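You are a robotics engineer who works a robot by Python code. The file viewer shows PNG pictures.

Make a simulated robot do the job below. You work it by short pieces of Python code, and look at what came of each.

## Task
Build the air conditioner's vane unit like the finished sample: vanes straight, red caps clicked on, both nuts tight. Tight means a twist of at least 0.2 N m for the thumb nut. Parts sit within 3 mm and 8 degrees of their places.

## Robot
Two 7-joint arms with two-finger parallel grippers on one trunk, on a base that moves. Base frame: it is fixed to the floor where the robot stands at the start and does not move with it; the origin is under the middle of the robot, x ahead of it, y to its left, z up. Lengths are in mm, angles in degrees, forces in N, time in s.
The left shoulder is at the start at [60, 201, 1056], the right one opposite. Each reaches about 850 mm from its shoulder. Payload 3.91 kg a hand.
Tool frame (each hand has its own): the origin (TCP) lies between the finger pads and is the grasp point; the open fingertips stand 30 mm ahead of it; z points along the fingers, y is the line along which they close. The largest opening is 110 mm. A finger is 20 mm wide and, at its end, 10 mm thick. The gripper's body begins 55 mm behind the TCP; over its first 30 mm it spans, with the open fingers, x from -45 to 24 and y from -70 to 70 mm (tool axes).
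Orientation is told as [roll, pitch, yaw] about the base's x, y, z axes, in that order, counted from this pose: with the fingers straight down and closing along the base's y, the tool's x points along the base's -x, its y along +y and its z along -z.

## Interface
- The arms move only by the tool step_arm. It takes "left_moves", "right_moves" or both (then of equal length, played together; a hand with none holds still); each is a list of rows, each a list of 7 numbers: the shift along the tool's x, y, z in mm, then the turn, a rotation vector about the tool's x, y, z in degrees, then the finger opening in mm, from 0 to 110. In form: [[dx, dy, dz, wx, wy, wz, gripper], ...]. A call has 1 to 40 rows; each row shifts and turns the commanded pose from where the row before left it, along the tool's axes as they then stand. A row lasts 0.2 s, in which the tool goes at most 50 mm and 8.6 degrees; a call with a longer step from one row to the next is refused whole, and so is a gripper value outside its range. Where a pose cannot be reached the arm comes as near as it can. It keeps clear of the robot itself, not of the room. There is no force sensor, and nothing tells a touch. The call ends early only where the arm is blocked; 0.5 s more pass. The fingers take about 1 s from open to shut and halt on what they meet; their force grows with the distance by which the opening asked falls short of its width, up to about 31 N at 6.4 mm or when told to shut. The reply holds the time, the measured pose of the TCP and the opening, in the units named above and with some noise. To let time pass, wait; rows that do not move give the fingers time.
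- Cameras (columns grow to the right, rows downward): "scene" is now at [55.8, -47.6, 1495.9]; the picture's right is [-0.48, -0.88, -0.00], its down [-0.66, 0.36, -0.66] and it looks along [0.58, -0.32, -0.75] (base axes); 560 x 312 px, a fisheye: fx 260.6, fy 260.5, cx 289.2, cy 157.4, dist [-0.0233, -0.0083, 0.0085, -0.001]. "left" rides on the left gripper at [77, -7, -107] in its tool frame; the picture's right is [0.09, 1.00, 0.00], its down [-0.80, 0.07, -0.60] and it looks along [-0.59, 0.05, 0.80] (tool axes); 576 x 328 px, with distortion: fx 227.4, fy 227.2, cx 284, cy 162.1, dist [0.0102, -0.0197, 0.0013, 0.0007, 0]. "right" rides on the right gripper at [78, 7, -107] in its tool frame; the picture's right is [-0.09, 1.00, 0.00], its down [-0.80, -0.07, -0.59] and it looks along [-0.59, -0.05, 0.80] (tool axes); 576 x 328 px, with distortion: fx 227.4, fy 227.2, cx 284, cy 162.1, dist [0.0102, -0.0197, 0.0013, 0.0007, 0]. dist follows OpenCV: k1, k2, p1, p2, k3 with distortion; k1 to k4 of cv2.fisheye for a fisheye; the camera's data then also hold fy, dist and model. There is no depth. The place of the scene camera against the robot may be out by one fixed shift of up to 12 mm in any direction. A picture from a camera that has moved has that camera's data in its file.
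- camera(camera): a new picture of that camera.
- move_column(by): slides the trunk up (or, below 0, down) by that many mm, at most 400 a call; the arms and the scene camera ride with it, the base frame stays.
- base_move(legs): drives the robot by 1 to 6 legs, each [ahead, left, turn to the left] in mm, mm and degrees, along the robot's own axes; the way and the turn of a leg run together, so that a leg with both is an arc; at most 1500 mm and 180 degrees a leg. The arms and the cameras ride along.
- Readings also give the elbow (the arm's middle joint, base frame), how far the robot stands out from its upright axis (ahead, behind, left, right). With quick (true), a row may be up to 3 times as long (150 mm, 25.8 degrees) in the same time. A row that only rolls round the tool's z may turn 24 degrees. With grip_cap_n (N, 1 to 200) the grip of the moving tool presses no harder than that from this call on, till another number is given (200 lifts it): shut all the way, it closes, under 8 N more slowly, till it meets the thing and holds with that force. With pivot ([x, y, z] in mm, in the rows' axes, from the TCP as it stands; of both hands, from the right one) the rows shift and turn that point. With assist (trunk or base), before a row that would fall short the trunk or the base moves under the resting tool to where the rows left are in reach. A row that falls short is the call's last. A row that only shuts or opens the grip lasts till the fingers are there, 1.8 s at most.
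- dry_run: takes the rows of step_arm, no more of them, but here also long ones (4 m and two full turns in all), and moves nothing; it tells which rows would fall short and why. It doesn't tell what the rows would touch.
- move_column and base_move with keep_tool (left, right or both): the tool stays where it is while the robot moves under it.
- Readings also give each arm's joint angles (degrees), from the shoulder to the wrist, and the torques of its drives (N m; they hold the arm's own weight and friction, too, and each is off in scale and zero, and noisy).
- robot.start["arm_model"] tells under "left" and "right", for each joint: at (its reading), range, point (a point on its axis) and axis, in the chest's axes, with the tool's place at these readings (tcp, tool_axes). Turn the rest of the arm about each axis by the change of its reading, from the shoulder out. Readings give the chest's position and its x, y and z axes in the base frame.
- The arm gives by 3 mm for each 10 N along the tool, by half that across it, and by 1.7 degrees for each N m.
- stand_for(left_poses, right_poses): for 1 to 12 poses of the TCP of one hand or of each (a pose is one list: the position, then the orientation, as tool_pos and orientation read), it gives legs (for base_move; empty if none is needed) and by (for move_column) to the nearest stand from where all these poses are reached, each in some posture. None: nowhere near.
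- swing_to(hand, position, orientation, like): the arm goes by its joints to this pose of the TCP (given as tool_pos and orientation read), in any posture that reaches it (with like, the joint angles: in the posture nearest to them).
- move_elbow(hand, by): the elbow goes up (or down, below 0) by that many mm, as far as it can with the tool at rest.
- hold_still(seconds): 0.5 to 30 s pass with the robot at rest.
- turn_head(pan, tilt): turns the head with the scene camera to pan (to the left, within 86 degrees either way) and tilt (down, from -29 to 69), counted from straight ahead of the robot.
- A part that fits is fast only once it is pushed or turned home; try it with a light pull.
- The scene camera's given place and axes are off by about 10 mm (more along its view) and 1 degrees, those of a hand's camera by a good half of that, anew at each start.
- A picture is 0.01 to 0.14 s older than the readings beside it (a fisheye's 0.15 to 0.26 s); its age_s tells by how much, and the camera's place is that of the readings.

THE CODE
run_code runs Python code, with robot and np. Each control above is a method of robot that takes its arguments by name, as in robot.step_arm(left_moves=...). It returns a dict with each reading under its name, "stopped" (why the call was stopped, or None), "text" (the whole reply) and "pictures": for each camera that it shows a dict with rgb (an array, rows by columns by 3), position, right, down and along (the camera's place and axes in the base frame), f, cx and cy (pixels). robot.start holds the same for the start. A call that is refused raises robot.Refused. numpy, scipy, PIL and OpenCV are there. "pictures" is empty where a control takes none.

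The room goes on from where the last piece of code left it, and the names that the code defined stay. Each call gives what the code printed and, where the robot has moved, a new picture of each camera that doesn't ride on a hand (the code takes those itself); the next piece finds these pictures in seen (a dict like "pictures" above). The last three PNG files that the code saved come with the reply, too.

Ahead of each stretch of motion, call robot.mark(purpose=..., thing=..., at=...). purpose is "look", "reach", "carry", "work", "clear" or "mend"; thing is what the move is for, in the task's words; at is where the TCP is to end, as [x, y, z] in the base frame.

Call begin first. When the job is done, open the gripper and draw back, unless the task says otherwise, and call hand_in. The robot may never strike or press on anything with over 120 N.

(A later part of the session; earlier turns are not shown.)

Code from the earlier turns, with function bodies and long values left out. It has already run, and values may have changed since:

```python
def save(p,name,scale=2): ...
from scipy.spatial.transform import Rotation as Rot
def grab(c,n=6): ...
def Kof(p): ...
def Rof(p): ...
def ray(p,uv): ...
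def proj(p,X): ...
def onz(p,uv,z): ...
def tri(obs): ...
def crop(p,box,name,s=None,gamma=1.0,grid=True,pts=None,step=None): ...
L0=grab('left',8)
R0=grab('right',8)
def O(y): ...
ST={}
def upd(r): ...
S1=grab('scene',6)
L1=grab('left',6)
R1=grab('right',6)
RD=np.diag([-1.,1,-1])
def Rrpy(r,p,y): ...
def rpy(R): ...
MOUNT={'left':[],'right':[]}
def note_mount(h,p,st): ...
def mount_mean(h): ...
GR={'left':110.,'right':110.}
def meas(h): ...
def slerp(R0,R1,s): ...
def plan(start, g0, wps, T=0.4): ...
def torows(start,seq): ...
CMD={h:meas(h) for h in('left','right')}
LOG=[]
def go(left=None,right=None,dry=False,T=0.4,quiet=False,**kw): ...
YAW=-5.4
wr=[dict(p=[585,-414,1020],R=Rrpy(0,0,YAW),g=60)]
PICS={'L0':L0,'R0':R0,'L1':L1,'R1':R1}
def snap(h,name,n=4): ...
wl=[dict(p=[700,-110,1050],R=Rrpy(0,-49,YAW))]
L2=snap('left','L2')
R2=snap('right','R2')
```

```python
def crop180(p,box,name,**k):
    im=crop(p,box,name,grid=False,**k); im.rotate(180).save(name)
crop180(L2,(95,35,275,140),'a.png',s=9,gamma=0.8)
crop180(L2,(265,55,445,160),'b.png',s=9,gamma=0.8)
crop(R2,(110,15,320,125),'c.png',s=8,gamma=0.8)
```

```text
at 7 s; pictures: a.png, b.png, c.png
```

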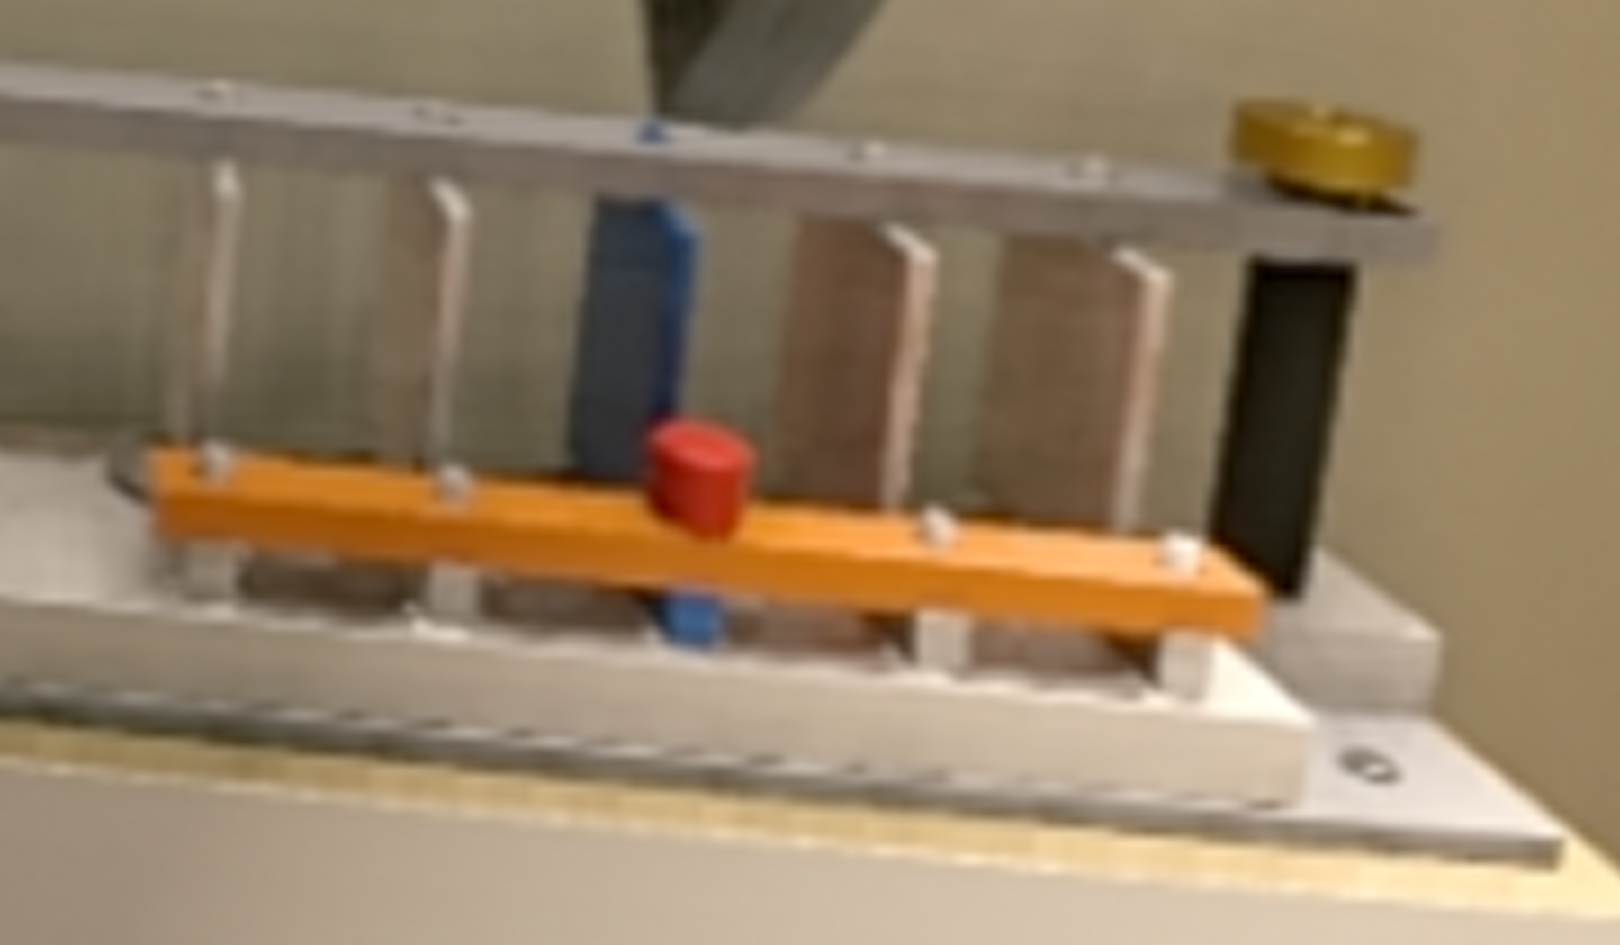

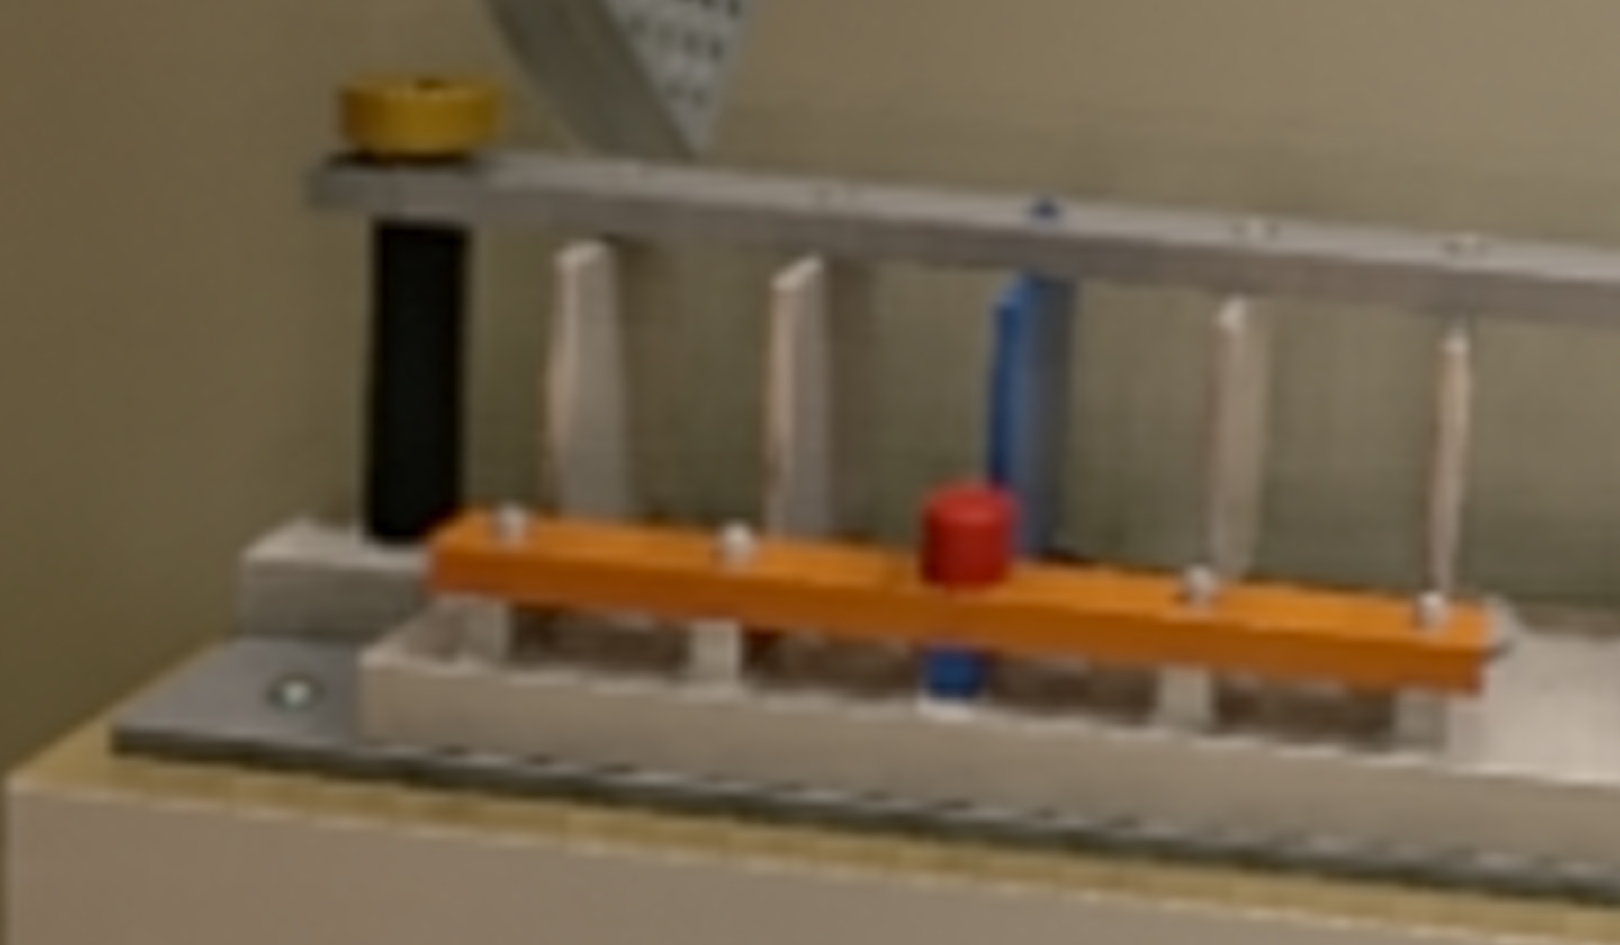

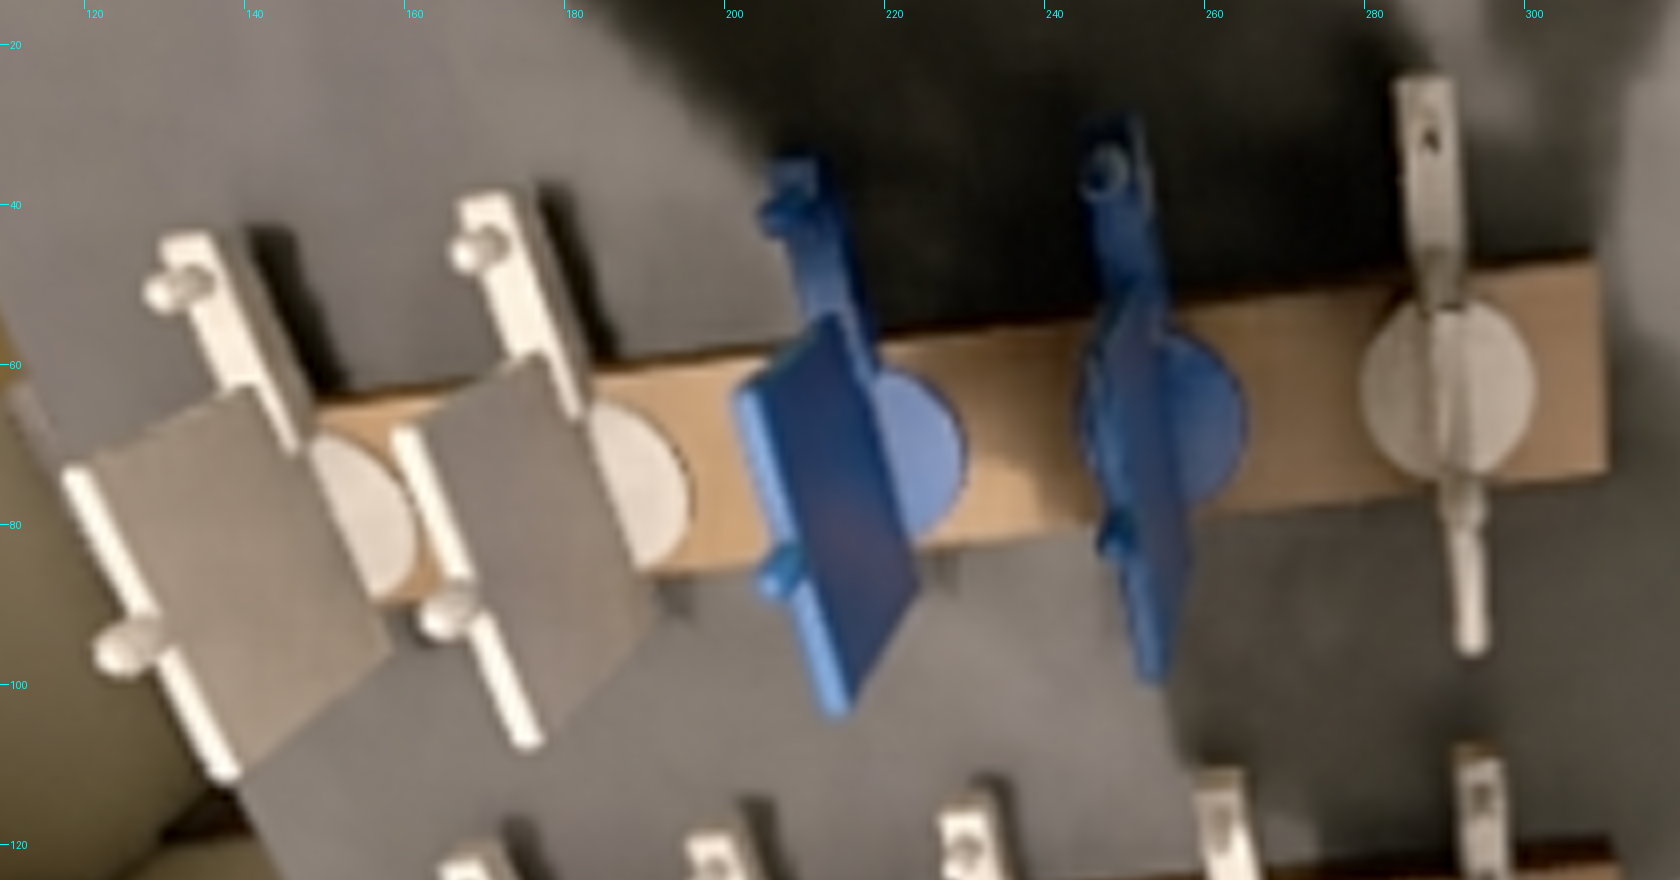

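```python
from scipy import ndimage as ndi
from scipy.optimize import least_squares
def gray(p): return np.asarray(p['rgb'],float).mean(2)
def darkblob(p,uv,search=4,rad=3.5,ch=None,sig=1.0):
    g=gray(p) if ch is None else np.asarray(p['rgb'],float)[:,:,ch]
    u,v=uv
    if not(rad+2<u<g.shape[1]-rad-3 and rad+2<v<g.shape[0]-rad-3): return None
    k=int(2*rad+3)|1
    cl=ndi.grey_closing(g,size=(k,k)); D=(cl-g)/(cl+10); Ds=ndi.gaussian_filter(D,sig)
    yy,xx=np.mgrid[:g.shape[0],:g.shape[1]]
    m=(xx-u)**2+(yy-v)**2<=search**2
    j,i=np.unravel_index(np.argmax(Ds*m),g.shape); u,v=float(i),float(j);pk=Ds[j,i]
    for it in range(6):
        w=np.clip(D-0.3*pk,0,None)*np.clip(rad+0.5-np.hypot(xx-u,yy-v),0,1)
        if w.sum()<=0: return None
        u,v=(w*xx).sum()/w.sum(),(w*yy).sum()/w.sum()
    return np.array([u,v]),pk
OBS={}  # (pic,pt)->(uv,sigma)
def addobs(pic,pt,uv,s=0.25): OBS[(pic,pt)]=(np.array(uv,float),s)
def seed(pic,names,uvs,search=3,rad=3,ch=None,s=0.25):
    for n,uv in zip(names,uvs):
        b=darkblob(PICS[pic],uv,search,rad,ch)
        if b is None: print('none',pic,n);continue
        addobs(pic,n,b[0],s)
H=['H%d'%i for i in range(1,11)];TT=['T%d'%i for i in range(12)];A=['A%d'%i for i in range(1,6)];B=['B%d'%i for i in range(1,6)]
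seed('L1',H[::-1],[(264.5,82),(284,84),(304,85.5),(323.5,87),(343,88.5),(368.5,91),(387.5,92.5),(406.5,94),(425,96),(443.5,97.5)],rad=3.2)
seed('L1',TT[::-1][:8],[(249.7,171.5),(264.8,172.5),(279.6,173.5),(294.5,174.3),(309.3,175.4),(324,176.3),(343.4,177.6),(358,178.6)],rad=2.2)
seed('L1',['A5','A3','A2','A1'],[(359.7,149.3),(392,151.8),(407.8,153),(423.7,154.3)],rad=2.2,ch=0)
seed('L1',['B1'],[(144.6,148)],rad=2.2,ch=0)
seed('L0',['H10','H7','H6','H5','H4','H3','H2','H1'],[(155.5,146.5),(206,153.8),(222.5,156.2),(244,159.5),(260,161.7),(276,164),(291.3,166.4),(306.6,168.6)],rad=2.7)
seed('L0',A[::-1],[(247.5,200),(261.3,202),(275,204),(288.6,206),(302,207.7)],rad=2,ch=0)
seed('L0',B[1:],[(66.7,194.6),(71.7,204.3),(77.3,213.3),(81.3,221.5)],search=2,rad=1.8,ch=0,s=0.4)
seed('R0',['H10','H9','H8','H7','H2','H1'],[(329.6,172.4),(343.8,172.4),(357.8,172.3),(371.8,172.3),(446.8,171.8),(460.7,171.6)],rad=2.5)
seed('R1',H[::-1][:8],[(442,107),(460,105.5),(477.5,104),(495,102.5),(512,101),(534,99.3),(550,98),(565,97.3)],rad=3)
seed('R1',TT[::-1][3:],[(445,178),(458.7,177),(472.6,176),(490.7,174.6),(504.3,173.3),(517.7,172),(531,171),(543.7,170),(556,169)],rad=2.2)
seed('R1',A[::-1][:4],[(515.5,148),(530,147),(544,146),(557.5,145.3)],rad=2,ch=0,s=0.4)
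seed('R1',B[:4],[(317,175.5),(317.7,185.3),(318.5,194.5),(319,203)],search=2,rad=2,ch=0)
seed('R2',H[::-1][:7],[(380,49.7),(410,46.7),(439.5,43.5),(469,40.7),(498,38.5),(535,36.7),(559,36.3)],rad=4.5)
seed('R2',TT[::-1][2:],[(384.5,175),(405,173.3),(425,171.8),(445.7,170),(473,168),(493,166),(513,164.3),(532.5,162.7),(551,161.3),(569,160)],rad=2.7)
seed('R2',A[::-1][:3],[(507,125.3),(530,123.7),(551.5,122.3)],rad=2.7,ch=0)
def pts_of(pic): return [uv for (a,b),(uv,s) in OBS.items() if a==pic]
crop(R2,(330,10,576,200),'a.png',s=6,pts=pts_of('R2'));crop(R1,(280,60,576,220),'b.png',s=5,pts=pts_of('R1'))
PT={}
for n in H+TT+A+B:
    o=[(PICS[a],uv) for (a,b),(uv,s) in OBS.items() if b==n]
    if len(o)>=2: PT[n]=tri(o)[0];print(n,PT[n],len(o))
```

```text
H1 [622.23  47.84 813.63] 3
H2 [618.78  11.15 813.85] 3
H3 [611.91 -27.04 818.34] 3
H4 [605.7  -64.42 819.7 ] 4
H5 [ 602.35 -100.57  819.91] 4
H6 [ 598.27 -148.33  819.78] 4
H7 [ 595.   -184.51  818.01] 5
H8 [ 592.72 -218.39  812.62] 4
H9 [ 589.59 -254.7   812.96] 4
H10 [ 586.02 -292.36  817.53] 5
T0 [805.03  33.68 827.33] 2
T1 [815.33  17.69 814.32] 2
T2 [820.19  -8.01 807.  ] 2
T3 [839.18 -18.65 785.35] 2
T4 [826.91 -70.64 801.15] 3
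T5 [ 824.84 -106.47  800.47] 3
T6 [ 819.78 -155.32  801.01] 3
T7 [ 816.85 -191.87  801.08] 3
T8 [ 813.58 -228.37  801.11] 3
T9 [ 808.27 -266.02  806.81] 2
A1 [753.49  57.47 810.61] 2
A2 [746.2   20.74 813.66] 3
A3 [735.98 -21.68 821.82] 4
A4 [729.85 -58.79 821.59] 3
A5 [731.72 -89.23 814.65] 4
B1 [ 727.55 -560.7   814.83] 2
B2 [ 772.05 -570.85  801.12] 2
B3 [ 802.4  -572.38  803.7 ] 2
B4 [ 836.96 -573.68  811.66] 2
at 7 s; pictures: a.png, b.png
```

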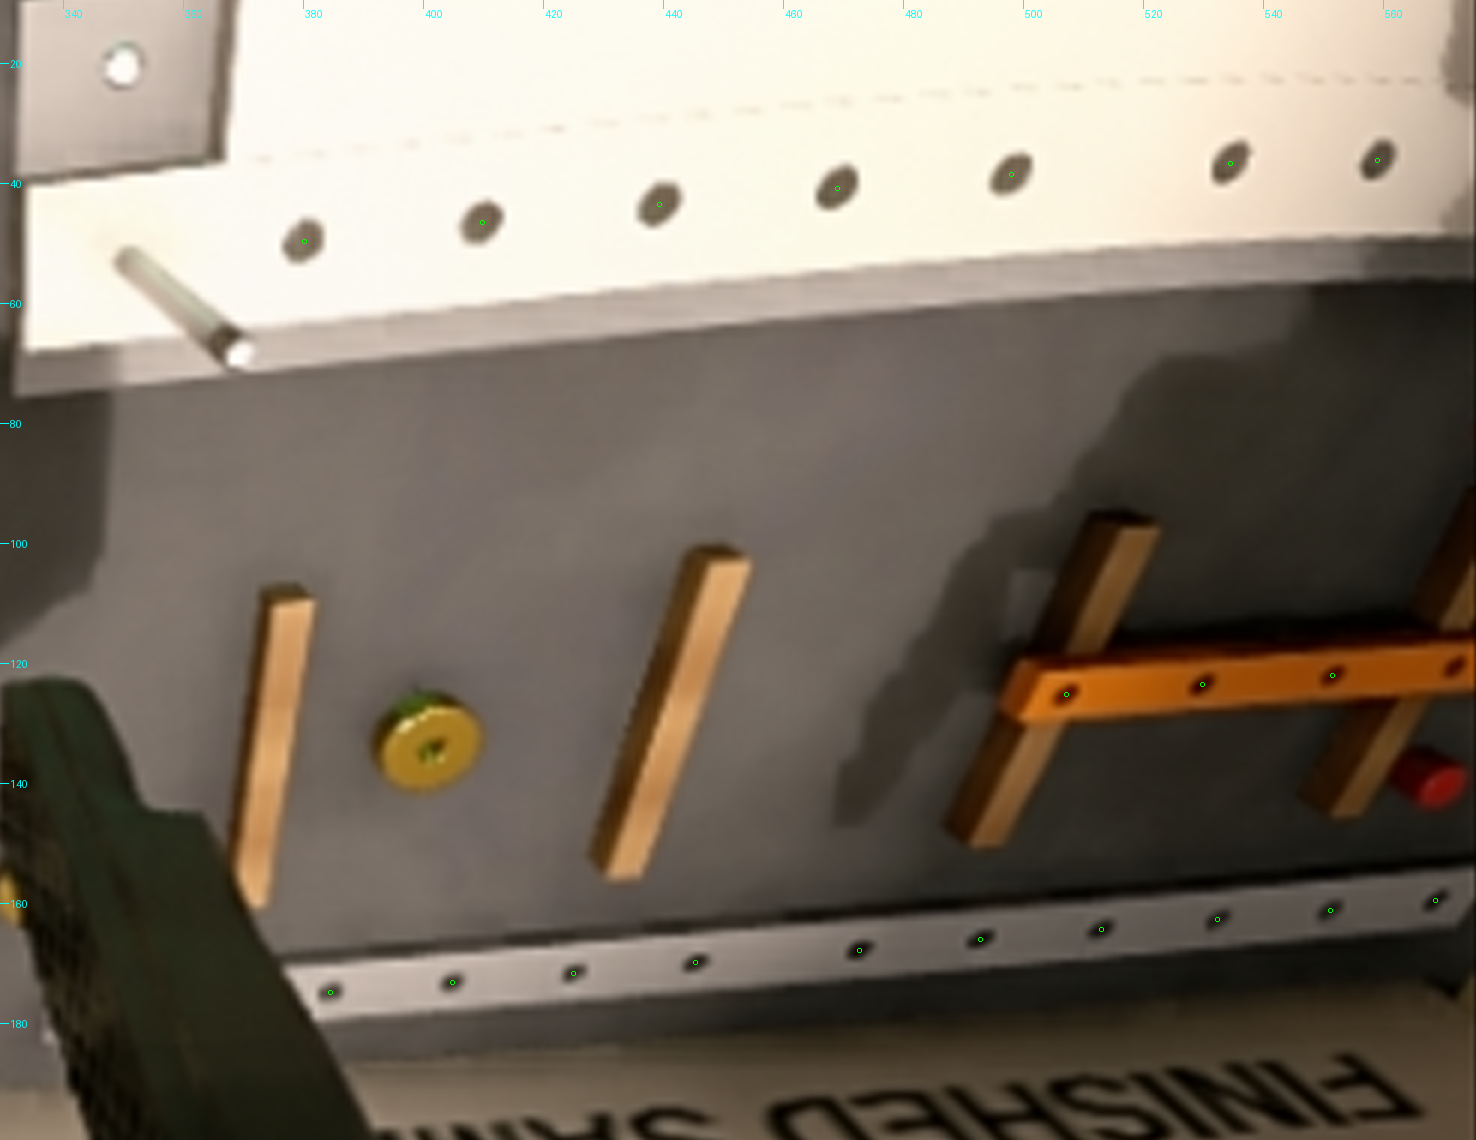

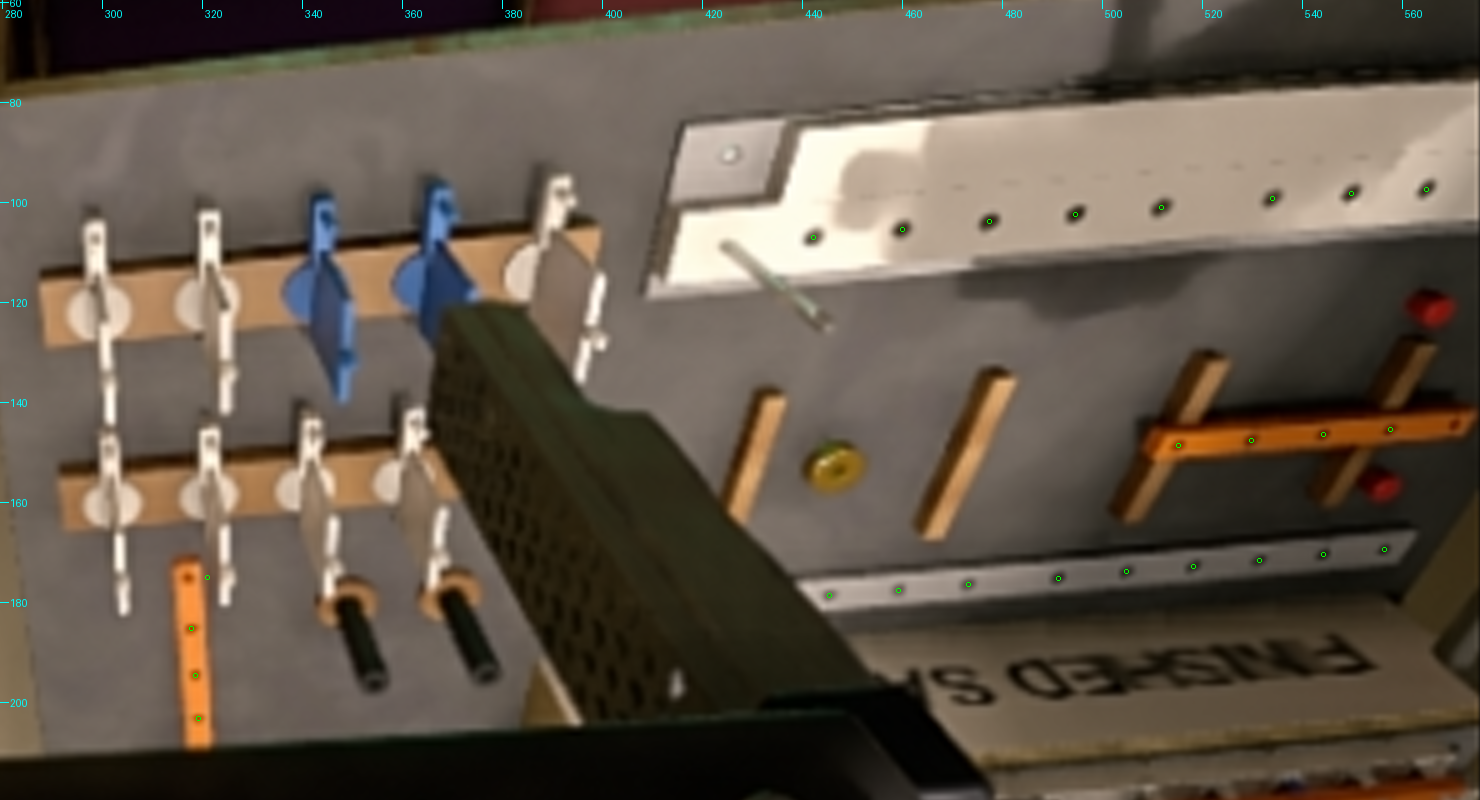

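```python
addobs('R1','B1',(316.8,174.8),0.4)
CAL={'left':np.zeros(6),'right':np.zeros(6)}  # rot(deg), shift(mm) in camera axes
DP={}
def projc(p,c):
    x=c[:,0]/c[:,2];y=c[:,1]/c[:,2];k1,k2,p1,p2,k3=p['dist'];r2=x*x+y*y;f=1+k1*r2+k2*r2*r2+k3*r2**3
    return np.c_[p['f']*(x*f+2*p1*x*y+p2*(r2+2*x*x))+p['cx'],p['fy']*(y*f+p1*(r2+2*y*y)+2*p2*x*y)+p['cy']]
def campose(p,cal,dp=None):
    R=Rof(p);t=p['position']+R@cal[3:];R=R@Rot.from_rotvec(cal[:3],degrees=True).as_matrix()
    if dp is not None: t=t+dp[3:];R=Rot.from_rotvec(dp[:3],degrees=True).as_matrix()@R
    return t,R
def C(name,usedp=True):
    p=PICS[name] if isinstance(name,str) else name
    t,R=campose(p,CAL[p['cam']],DP.get(name) if(usedp and isinstance(name,str)) else None)
    q=dict(p);q['position']=t;q['right'],q['down'],q['along']=R.T;return q
def BA(extra=None,sp=0.3,sr=0.05,verbose=True):
    cnt={}
    for (a,b) in OBS: cnt[b]=cnt.get(b,0)+1
    names=[n for n in cnt if cnt[n]>=2]
    for n in names:
        if n not in PT: PT[n]=tri([(C(a),uv) for (a,b),(uv,s) in OBS.items() if b==n])[0]
    pics=sorted({a for a,b in OBS if b in names});ni={n:i for i,n in enumerate(names)}
    by={a:[(ni[b],uv,s,b) for (aa,b),(uv,s) in OBS.items() if aa==a and b in ni] for a in pics}
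    arr={a:(np.array([o[0] for o in by[a]]),np.array([o[1] for o in by[a]]),np.array([o[2] for o in by[a]])) for a in pics}
    R0s={a:Rof(PICS[a]) for a in pics}
    x0=np.r_[CAL['left'],CAL['right'],np.concatenate([DP.get(a,np.zeros(6)) for a in pics]),np.concatenate([PT[n] for n in names])]
    def un(x): return {'left':x[:6],'right':x[6:12]},x[12:12+6*len(pics)].reshape(-1,6),x[12+6*len(pics):].reshape(-1,3)
    def f(x,split=False):
        cal,dp,X=un(x);r=[];per={}
        Rc={h:Rot.from_rotvec(cal[h][:3],degrees=True).as_matrix() for h in cal};Rd=Rot.from_rotvec(dp[:,:3],degrees=True).as_matrix()
        for i,a in enumerate(pics):
            p=PICS[a];h=p['cam'];t=p['position']+R0s[a]@cal[h][3:]+dp[i,3:];R=Rd[i]@R0s[a]@Rc[h]
            idx,uv,s=arr[a];e=projc(p,(X[idx]-t)@R)-uv;per[a]=e;r.append((e/s[:,None]).ravel())
        if split: return per
        r.append((dp/np.array([sr]*3+[sp]*3)).ravel())
        for h in cal: r.append(cal[h]/np.array([.6]*3+[4]*3))
        if extra: r.append(np.array(extra({n:X[i] for n,i in ni.items()},cal),float))
        return np.concatenate(r)
    s=least_squares(f,x0,loss='soft_l1',f_scale=2,x_scale='jac');cal,dp,X=un(s.x)
    for h in cal: CAL[h]=cal[h].copy()
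    for i,a in enumerate(pics): DP[a]=dp[i].copy()
    for n,i in ni.items(): PT[n]=X[i].copy()
    sd=np.sqrt(np.diag(np.linalg.inv(s.jac.T@s.jac)))
    if verbose:
        print('cost',s.cost,len(s.fun));print('L',CAL['left'],sd[:6]);print('R',CAL['right'],sd[6:12])
        per=f(s.x,True)
        for a in pics:
            e=per[a];print(a,'rms %.2f'%np.sqrt((e**2).mean()),DP[a],[(by[a][i][3],np.round(e[i],1).tolist()) for i in range(len(e)) if np.abs(e[i]).max()>3*by[a][i][2]])
    return {n:sd[12+6*len(pics)+3*i:][:3] for n,i in ni.items()}
def extra1(X,cal):
    r=[]
    for grp in(H,TT,A,B):
        z=[X[n][2] for n in grp if n in X];r+=list((np.array(z)-np.mean(z))/0.1)
    return r
sd=BA(extra1)
for n in H+TT+A+B:
    if n in sd: print(n,PT[n],sd[n])
print(np.linalg.norm(np.diff([PT[n] for n in H],axis=0),axis=1))
```

```text
cost 131.4644643863957 247
L [ 0.52  0.43 -0.67  1.22 -1.71  0.94] [0.2  0.14 0.12 3.   3.1  2.86]
R [-0.09  0.33  0.07  3.32  3.06 -0.18] [0.14 0.1  0.13 3.   3.04 2.86]
L0 rms 1.24 [-0.04  0.02 -0.01 -0.26 -0.06 -0.01] [('A5', [-1.1, 3.0]), ('A3', [0.8, -0.7]), ('A2', [-0.9, 2.1]), ('A1', [-0.3, 4.5]), ('B2', [-1.2, 0.9]), ('B3', [-0.2, 2.2]), ('B4', [1.7, -0.9])]
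L1 rms 0.14 [ 0.03 -0.02  0.02  0.26  0.04 -0.  ] []
R0 rms 0.10 [ 0.02 -0.    0.04  0.01  0.17  0.01] []
R1 rms 0.14 [ 0.02  0.03 -0.01  0.01  0.16  0.04] []
R2 rms 0.07 [-0.05 -0.02 -0.03 -0.02 -0.35 -0.04] []
H1 [612.38  48.08 820.79] [3.34 3.36 3.08]
H2 [609.54  12.12 820.79] [3.3  3.32 3.08]
H3 [606.56 -23.87 820.79] [3.26 3.27 3.08]
H4 [603.75 -59.98 820.78] [3.22 3.24 3.08]
H5 [600.78 -95.98 820.79] [3.18 3.21 3.08]
H6 [ 596.93 -143.78  820.78] [3.14 3.17 3.08]
H7 [ 594.1  -179.79  820.79] [3.11 3.14 3.08]
H8 [ 591.15 -215.67  820.78] [3.09 3.12 3.08]
H9 [ 588.36 -251.38  820.78] [3.07 3.1  3.08]
H10 [ 585.74 -287.28  820.76] [3.04 3.09 3.08]
T0 [834.69  76.76 806.64] [3.74 3.82 3.31]
T1 [831.61  40.8  806.64] [3.69 3.74 3.31]
T2 [828.74   4.55 806.64] [3.65 3.67 3.31]
T3 [825.84 -31.54 806.64] [3.61 3.6  3.31]
T4 [822.9  -67.83 806.64] [3.57 3.53 3.31]
T5 [ 820.39 -103.89  806.64] [3.53 3.47 3.31]
T6 [ 816.1  -152.02  806.64] [3.49 3.41 3.31]
T7 [ 813.42 -188.17  806.64] [3.46 3.36 3.31]
T8 [ 810.35 -224.33  806.64] [3.43 3.33 3.31]
T9 [ 807.52 -260.7   806.64] [3.43 3.28 3.31]
A1 [741.63  59.   818.55] [3.59 3.56 3.23]
A2 [738.92  23.22 818.55] [3.49 3.52 3.23]
A3 [736.12 -13.49 818.6 ] [3.41 3.46 3.22]
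A4 [732.98 -49.62 818.6 ] [3.38 3.43 3.22]
A5 [729.47 -85.31 818.54] [3.33 3.37 3.22]
B1 [ 737.75 -564.36  802.02] [3.22 3.24 3.41]
B2 [ 774.7  -563.74  802.  ] [3.43 3.25 3.41]
B3 [ 809.6  -565.53  802.01] [3.53 3.25 3.41]
B4 [ 847.46 -568.23  802.03] [3.63 3.33 3.41]
[36.08 36.11 36.21 36.13 47.95 36.12 36.   35.82 35.99]
at 7 s; pictures: none, as the robot has not moved
```

```python
for k in [k for k in OBS if k[0]=='L0' and k[1][0] in'AB']: del OBS[k]
sd=BA(extra1)
def toolpose(p):
    p=PICS[p] if isinstance(p,str) else p
    m,Rm=mount_mean(p['cam']);R=Rof(p)@Rm.T;return p['position']-R@m,R
def fingerpts(name,gap):
    t,R=toolpose(name);pts=[]
    for sy in(-1,1):
        for x in(-10,10):
            for y in(gap/2,gap/2+10):
                for z in (30,15,0): pts.append(t+R@[x,sy*y,z])
    return proj(C(name,False),pts)
crop(R2,(190,105,400,225),'a.png',s=8,gamma=0.5,pts=fingerpts('R2',59.9))
crop(L2,(140,110,430,235),'b.png',s=6,gamma=0.6,pts=fingerpts('L2',109.8))
crop(R1,(140,105,430,235),'c.png',s=6,gamma=0.5,pts=fingerpts('R1',110.2))
```

```text
cost 9.144047190011694 219
L [ 0.94  0.35 -0.64  1.42  0.22  0.59] [0.23 0.14 0.12 2.92 3.   2.85]
R [-0.13  0.47  0.02  1.75  1.58  0.61] [0.14 0.1  0.12 2.92 2.91 2.87]
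L0 rms 0.09 [ 0.    0.04  0.   -0.15  0.04 -0.04] []
L1 rms 0.06 [-0.01 -0.03  0.    0.15 -0.05  0.04] []
R0 rms 0.07 [ 0.01  0.01  0.02 -0.02  0.1  -0.02] []
R1 rms 0.08 [-0.    0.01 -0.    0.07  0.14  0.  ] []
R2 rms 0.05 [-0.01 -0.02 -0.02 -0.05 -0.24  0.02] []
at 7 s; pictures: a.png, b.png, c.png
```

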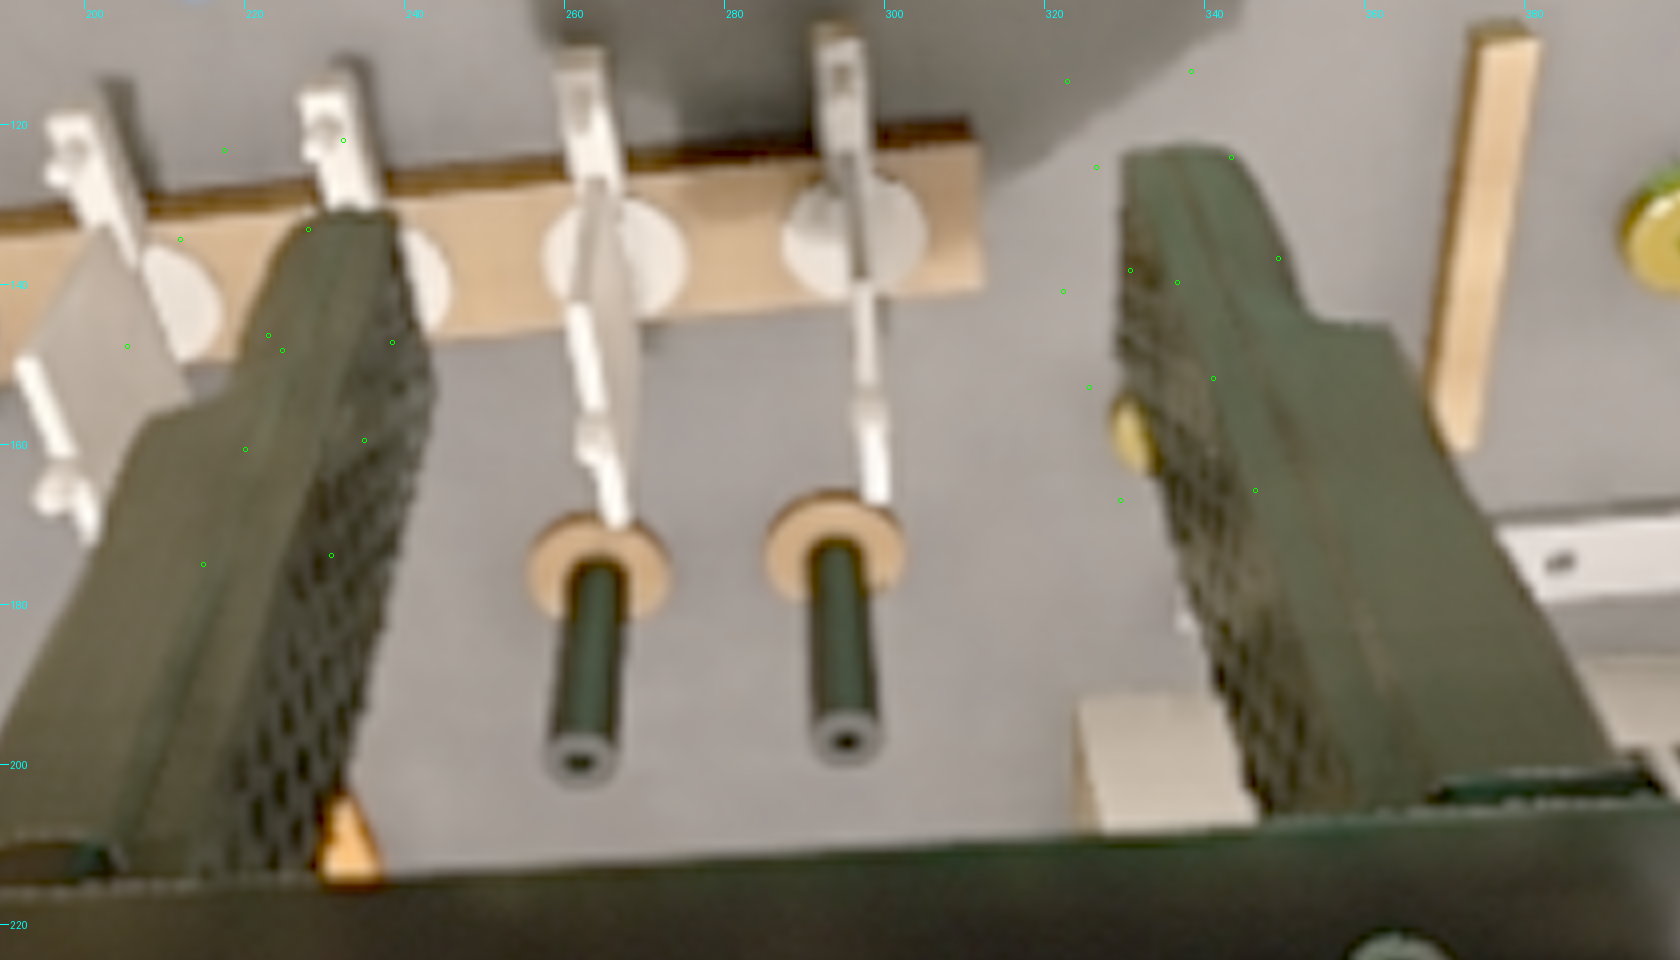

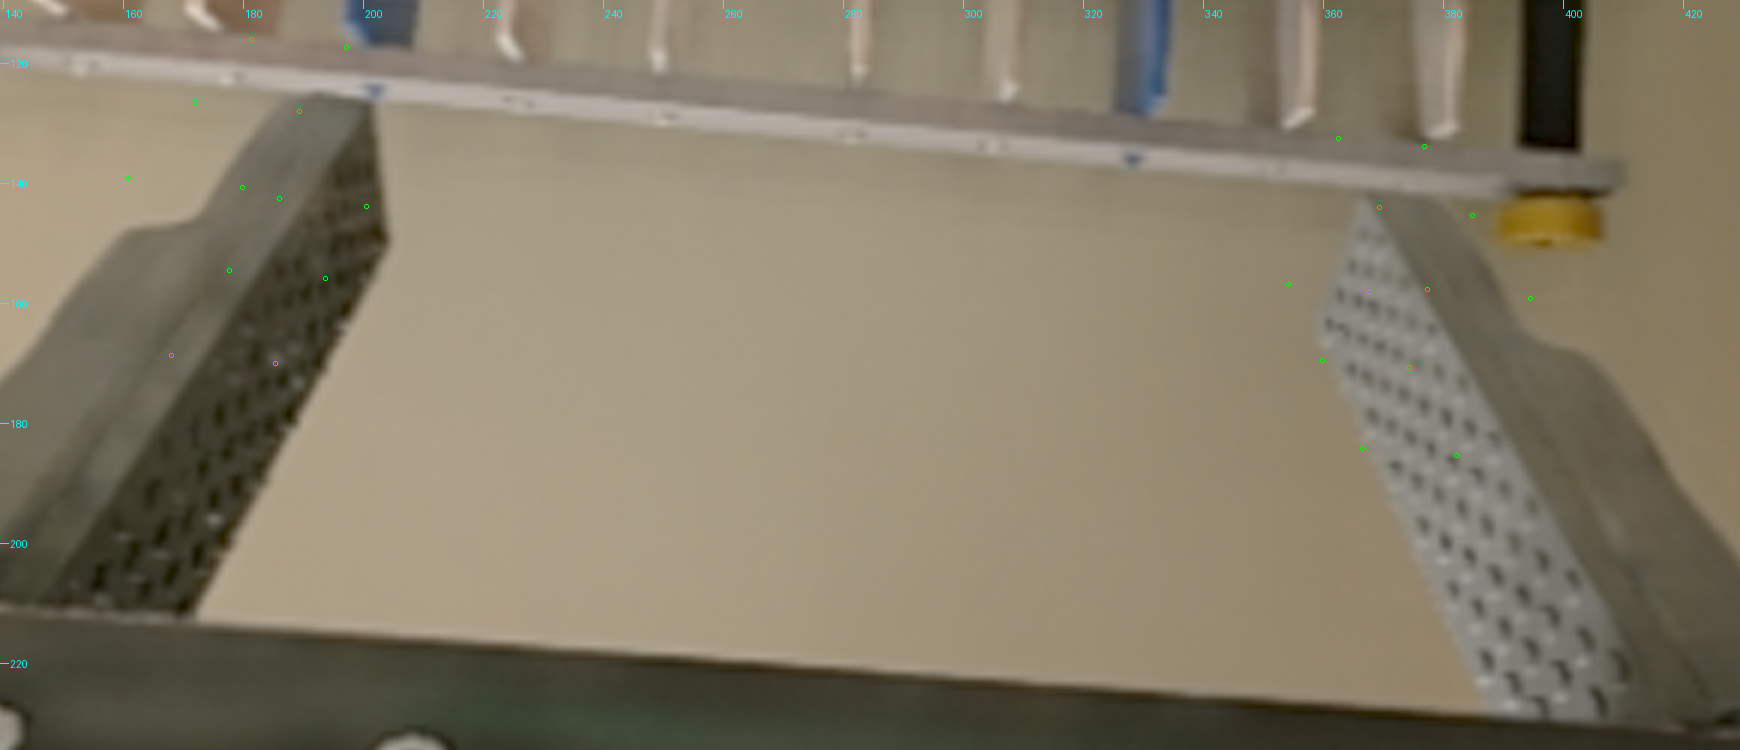

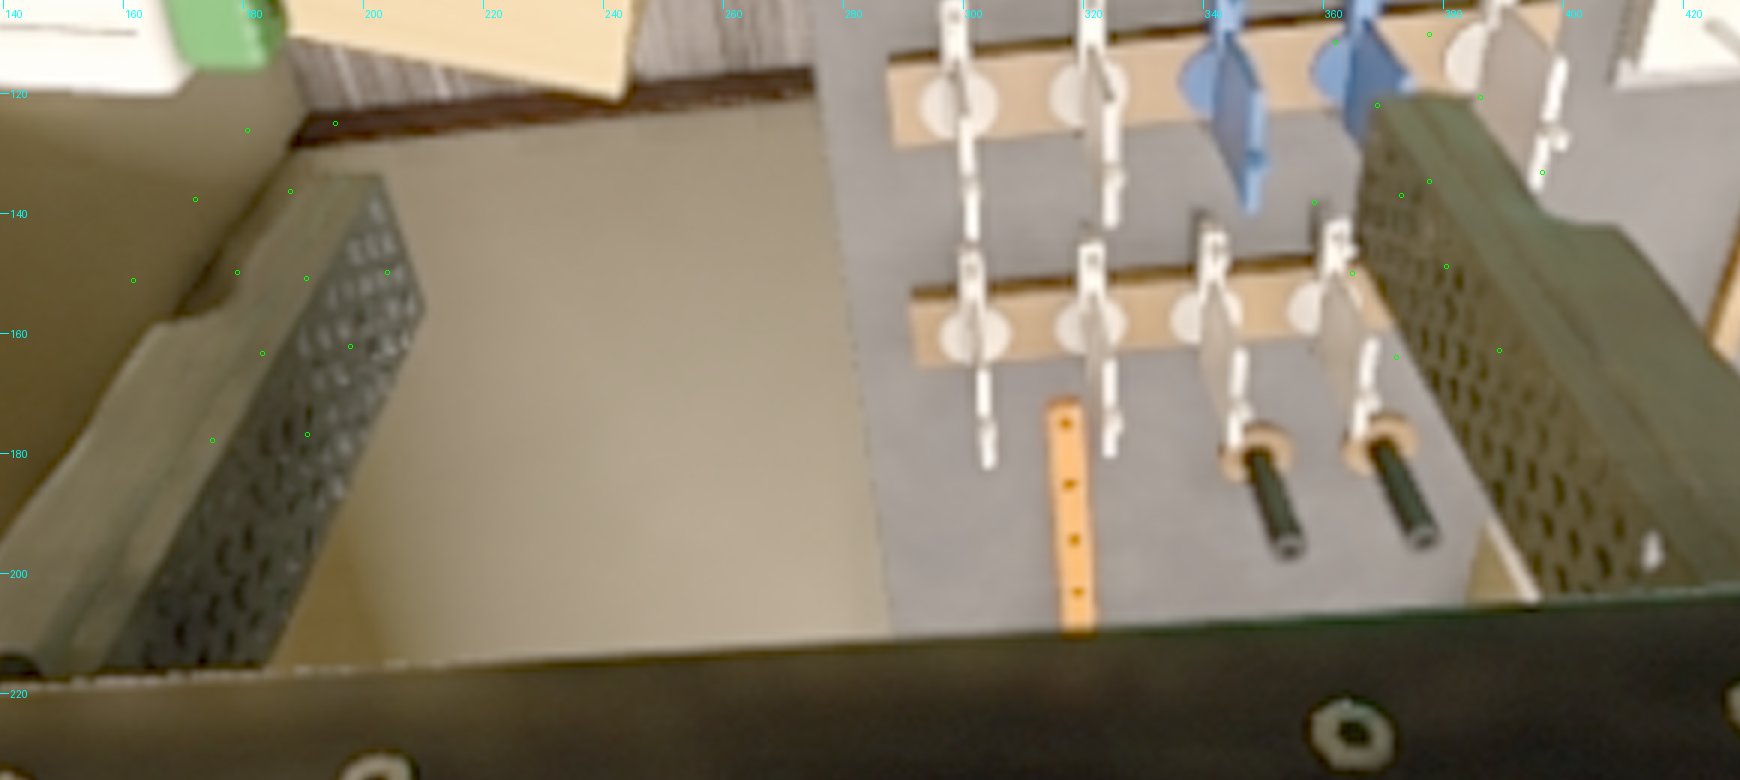

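```python
FO={'right':[(59.9,-1,1,(238.8,130.7)),(59.9,-1,-1,(243.8,151.5)),(59.9,1,1,(329.2,123.7)),(59.9,1,-1,(328.7,146.5)),
             (110.2,-1,1,(202.5,133.3)),(110.2,-1,-1,(210,155.3)),(110.2,1,1,(367,120)),(110.2,1,-1,(364.3,144.3))],
    'left':[(109.8,-1,1,(201.3,126)),(109.8,-1,-1,(204.3,149)),(109.8,1,1,(367.3,141.5)),(109.8,1,-1,(358.7,164))]}
MM={h:mount_mean(h) for h in MOUNT}
def camtool(h,cal=None):
    cal=CAL[h] if cal is None else cal;m,Rm=MM[h]
    return m+Rm@cal[3:],Rm@Rot.from_rotvec(cal[:3],degrees=True).as_matrix()
FW=8.7
def fres(cal):
    r=[]
    for h in FO:
        t,R=camtool(h,cal[h]);X=np.array([[sx*FW,sy*g/2,30] for g,sy,sx,uv in FO[h]])
        r+=list((projc(L0,(X-t)@R)-np.array([o[3] for o in FO[h]])).ravel())
    return np.array(r)
def extra2(X,cal): return extra1(X,cal)+list(fres(cal)/0.7)
sd=BA(extra2);print(fres(CAL).reshape(-1,2))
for h in CAL: print(h,MM[h][0],camtool(h)[0])
for n in H+TT+A+B:
    if n in sd: print(n,PT[n],sd[n])
for n in ['R0','R1','R2','L0','L1','L2']: t,R=toolpose(n);print(n,t,rpy(R))
```

```text
cost 19.902080292318974 243
L [ 1.12  0.28 -0.73 -1.31 -4.22  1.  ] [0.17 0.12 0.1  0.46 0.57 0.61]
R [-0.05  0.42 -0.05 -2.14 -2.81  0.45] [0.13 0.09 0.1  0.31 0.41 0.56]
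L0 rms 0.08 [ 0.01  0.05 -0.   -0.19  0.04 -0.07] []
L1 rms 0.07 [-0.01 -0.04 -0.    0.07 -0.1   0.14] []
R0 rms 0.09 [ 0.03  0.01  0.03 -0.02  0.18 -0.01] []
R1 rms 0.09 [ 0.   -0.01 -0.01  0.16  0.15  0.04] []
R2 rms 0.05 [-0.02 -0.   -0.01 -0.02 -0.29 -0.09] []
[[ 0.18  0.01]
 [ 0.07  0.67]
 [-0.19 -0.01]
 [-0.52 -0.52]
 [-0.38  0.3 ]
 [-0.69 -0.57]
 [ 0.89  0.66]
 [ 0.23 -0.97]
 [ 0.43  0.68]
 [ 0.09  0.26]
 [-0.78  0.18]
 [ 0.33 -1.48]]
left [  77.72   -6.65 -107.06] [  80.39   -8.19 -103.75]
right [  77.47    7.47 -106.96] [  79.65    5.52 -104.93]
H1 [606.01  43.88 816.7 ] [1.19 0.99 0.94]
H2 [603.22   7.99 816.7 ] [1.14 0.91 0.94]
H3 [600.19 -27.88 816.7 ] [1.08 0.86 0.94]
H4 [597.3  -63.93 816.7 ] [1.02 0.8  0.94]
H5 [594.4  -99.94 816.71] [0.97 0.74 0.94]
H6 [ 590.66 -147.76  816.7 ] [0.92 0.66 0.94]
H7 [ 587.91 -183.81  816.71] [0.88 0.61 0.94]
H8 [ 585.05 -219.73  816.7 ] [0.86 0.56 0.94]
H9 [ 582.33 -255.48  816.7 ] [0.83 0.52 0.94]
H10 [ 579.76 -291.43  816.68] [0.8  0.52 0.94]
T0 [825.43  70.11 804.76] [1.87 1.8  1.49]
T1 [822.45  34.35 804.76] [1.81 1.66 1.49]
T2 [819.69  -1.7  804.76] [1.75 1.53 1.49]
T3 [816.9  -37.57 804.76] [1.7  1.41 1.49]
T4 [813.86 -73.78 804.77] [1.62 1.23 1.49]
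T5 [ 811.47 -109.57  804.76] [1.57 1.13 1.49]
T6 [ 807.34 -157.37  804.76] [1.52 1.   1.49]
T7 [ 804.78 -193.27  804.76] [1.48 0.92 1.49]
T8 [ 801.83 -229.19  804.76] [1.44 0.85 1.49]
T9 [ 799.   -265.22  804.76] [1.45 0.79 1.49]
A2 [730.95  16.09 816.84] [1.53 1.41 1.48]
A3 [727.65 -19.71 816.83] [1.41 1.33 1.48]
A4 [724.52 -55.68 816.84] [1.41 1.34 1.48]
A5 [721.45 -91.44 816.84] [1.32 1.11 1.48]
B1 [ 729.56 -567.46  801.15] [1.61 1.15 2.02]
R0 [ 281.55 -387.48 1162.31] [0.07 0.02 0.05]
R1 [ 411.63 -600.65 1162.01] [ 0.1   0.16 -5.43]
R2 [ 583.05 -413.85 1021.09] [ 0.14  0.32 -5.42]
L0 [ 377.04  -31.98 1132.98] [-0.04  0.04 -0.04]
L1 [ 539.95 -256.37 1131.26] [ 0.08  0.14 -5.58]
L2 [ 700.   -109.49 1049.04] [ -0.16 -48.88  -5.27]
at 7 s; pictures: none, as the robot has not moved
```

```python
def toolpose(p):
    p=PICS[p] if isinstance(p,str) else p
    m,Rm=MM[p['cam']];R=Rof(p)@Rm.T;return p['position']-R@m,R
def T3(**o):
    X,e=tri([(C(k),v) for k,v in o.items()]);return X,np.round(e,1).tolist()
print('F5 top pin',T3(R2=(124.3,95.3),L1=(70.3,82),R1=(300.6,135.3)))
print('F4 top pin',T3(R2=(164.8,91),L1=(100.3,84.3),R1=(324.4,134.5)))
print('F5 crank pin',T3(R2=(129.6,50.7),L1=(81.7,50.5)))
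print('F4 crank pin',T3(R2=(167.8,46),L1=(110.3,52.3)))
print('F5 blade top front',T3(R2=(118.5,72.8),L1=(68.5,65.7)))
print('F5 blade top back',T3(R2=(138,111),L1=(80.3,94.7),R1=(301.3,144)))
print('F5 arm tip',T3(R2=(132.3,43.5),L1=(85,45.7),R1=(298.2,103.3)))
print('F5 blade bottom back',T3(R2=(158.3,96),L1=(100.5,87)))
print('rack1 corner near-left',T3(R2=(309.2,47),L1=(217.5,71),R1=(399,105)))
print('rack1 corner far-left',T3(R2=(310,72.7),L1=(218,89)))
print('stud R top',T3(R2=(369.3,68),L1=(238,94.3),R1=(444.5,124.3)))
print('stud R bot',T3(R2=(350.3,52),L1=(245,80.7),R1=(424.5,108)))
print('stud L top',T3(L1=(490.5,116),L0=(327.3,193),R0=(495,191.5)))
print('sp1 top',T3(R2=(295,196.7),L1=(203,178.7),R1=(376.5,194)))
print('sp2 top',T3(R2=(261.8,199.5),R1=(354.3,195.5)))
print('sp1 base',T3(R2=(293.7,173),L1=(210.3,162.3),R1=(369.5,178.5)))
print('nut1',T3(R2=(400.5,134),L1=(288,144.3),R1=(446.3,153.3)))
print('table FR',T3(R2=(87,6),L1=(58.3,14),R1=(272,81)))
crop(R1,(280,85,410,190),'a.png',s=10)
```

```text
F5 top pin (array([ 561.02, -592.83,  874.03]), [[-0.2, -0.7], [0.2, -0.1], [-0.1, 0.5]])
F4 top pin (array([ 565.8 , -545.91,  874.41]), [[-0.2, 0.2], [0.1, 0.3], [0.1, -0.3]])
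F5 crank pin (array([ 523.62, -592.19,  825.26]), [[-0.1, -0.1], [0.1, 0.1]])
F4 crank pin (array([ 527.36, -544.08,  825.91]), [[-0.2, -0.2], [0.1, 0.2]])
F5 blade top front (array([ 539.35, -593.45,  862.81]), [[-0.4, -0.3], [0.2, 0.2]])
F5 blade top back (array([ 584.48, -593.83,  866.61]), [[-0.1, 0.2], [-0.0, 0.1], [0.0, -0.2]])
F5 arm tip (array([ 517. , -588.2,  818.7]), [[0.1, -0.4], [0.0, -0.2], [-0.1, 0.4]])
F5 blade bottom back (array([ 580.9 , -579.94,  834.15]), [[0.5, 0.7], [-0.3, -0.6]])
rack1 corner near-left (array([ 562.83, -377.07,  806.15]), [[0.0, 0.1], [-0.1, 0.5], [0.2, -0.5]])
rack1 corner far-left (array([ 593.17, -379.85,  810.2 ]), [[-0.0, -0.1], [0.0, 0.1]])
stud R top (array([ 576.66, -327.3 ,  889.16]), [[-0.5, -0.5], [0.2, 0.2], [0.2, 0.1]])
stud R bot (array([ 576.26, -327.36,  814.67]), [[0.2, 0.1], [-0.0, -0.1], [-0.1, 0.0]])
stud L top (array([610.1 ,  81.08, 887.75]), [[-0.7, -0.0], [0.0, -0.2], [0.5, 0.2]])
sp1 top (array([ 770.01, -429.22,  858.5 ]), [[-0.0, -0.4], [-0.0, 0.1], [0.0, 0.2]])
sp2 top (array([ 765.24, -483.87,  859.12]), [[-0.0, -0.6], [0.0, 0.4]])
sp1 base (array([ 768.14, -428.69,  800.31]), [[-0.1, 0.1], [0.0, 0.1], [0.0, -0.1]])
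nut1 (array([ 714.9 , -247.33,  805.8 ]), [[-0.1, -0.1], [0.0, -0.0], [0.0, 0.1]])
table FR (array([ 469.29, -633.96,  794.88]), [[1.5, 0.3], [-1.0, -0.4], [-0.1, 0.1]])
at 7 s; pictures: a.png
```

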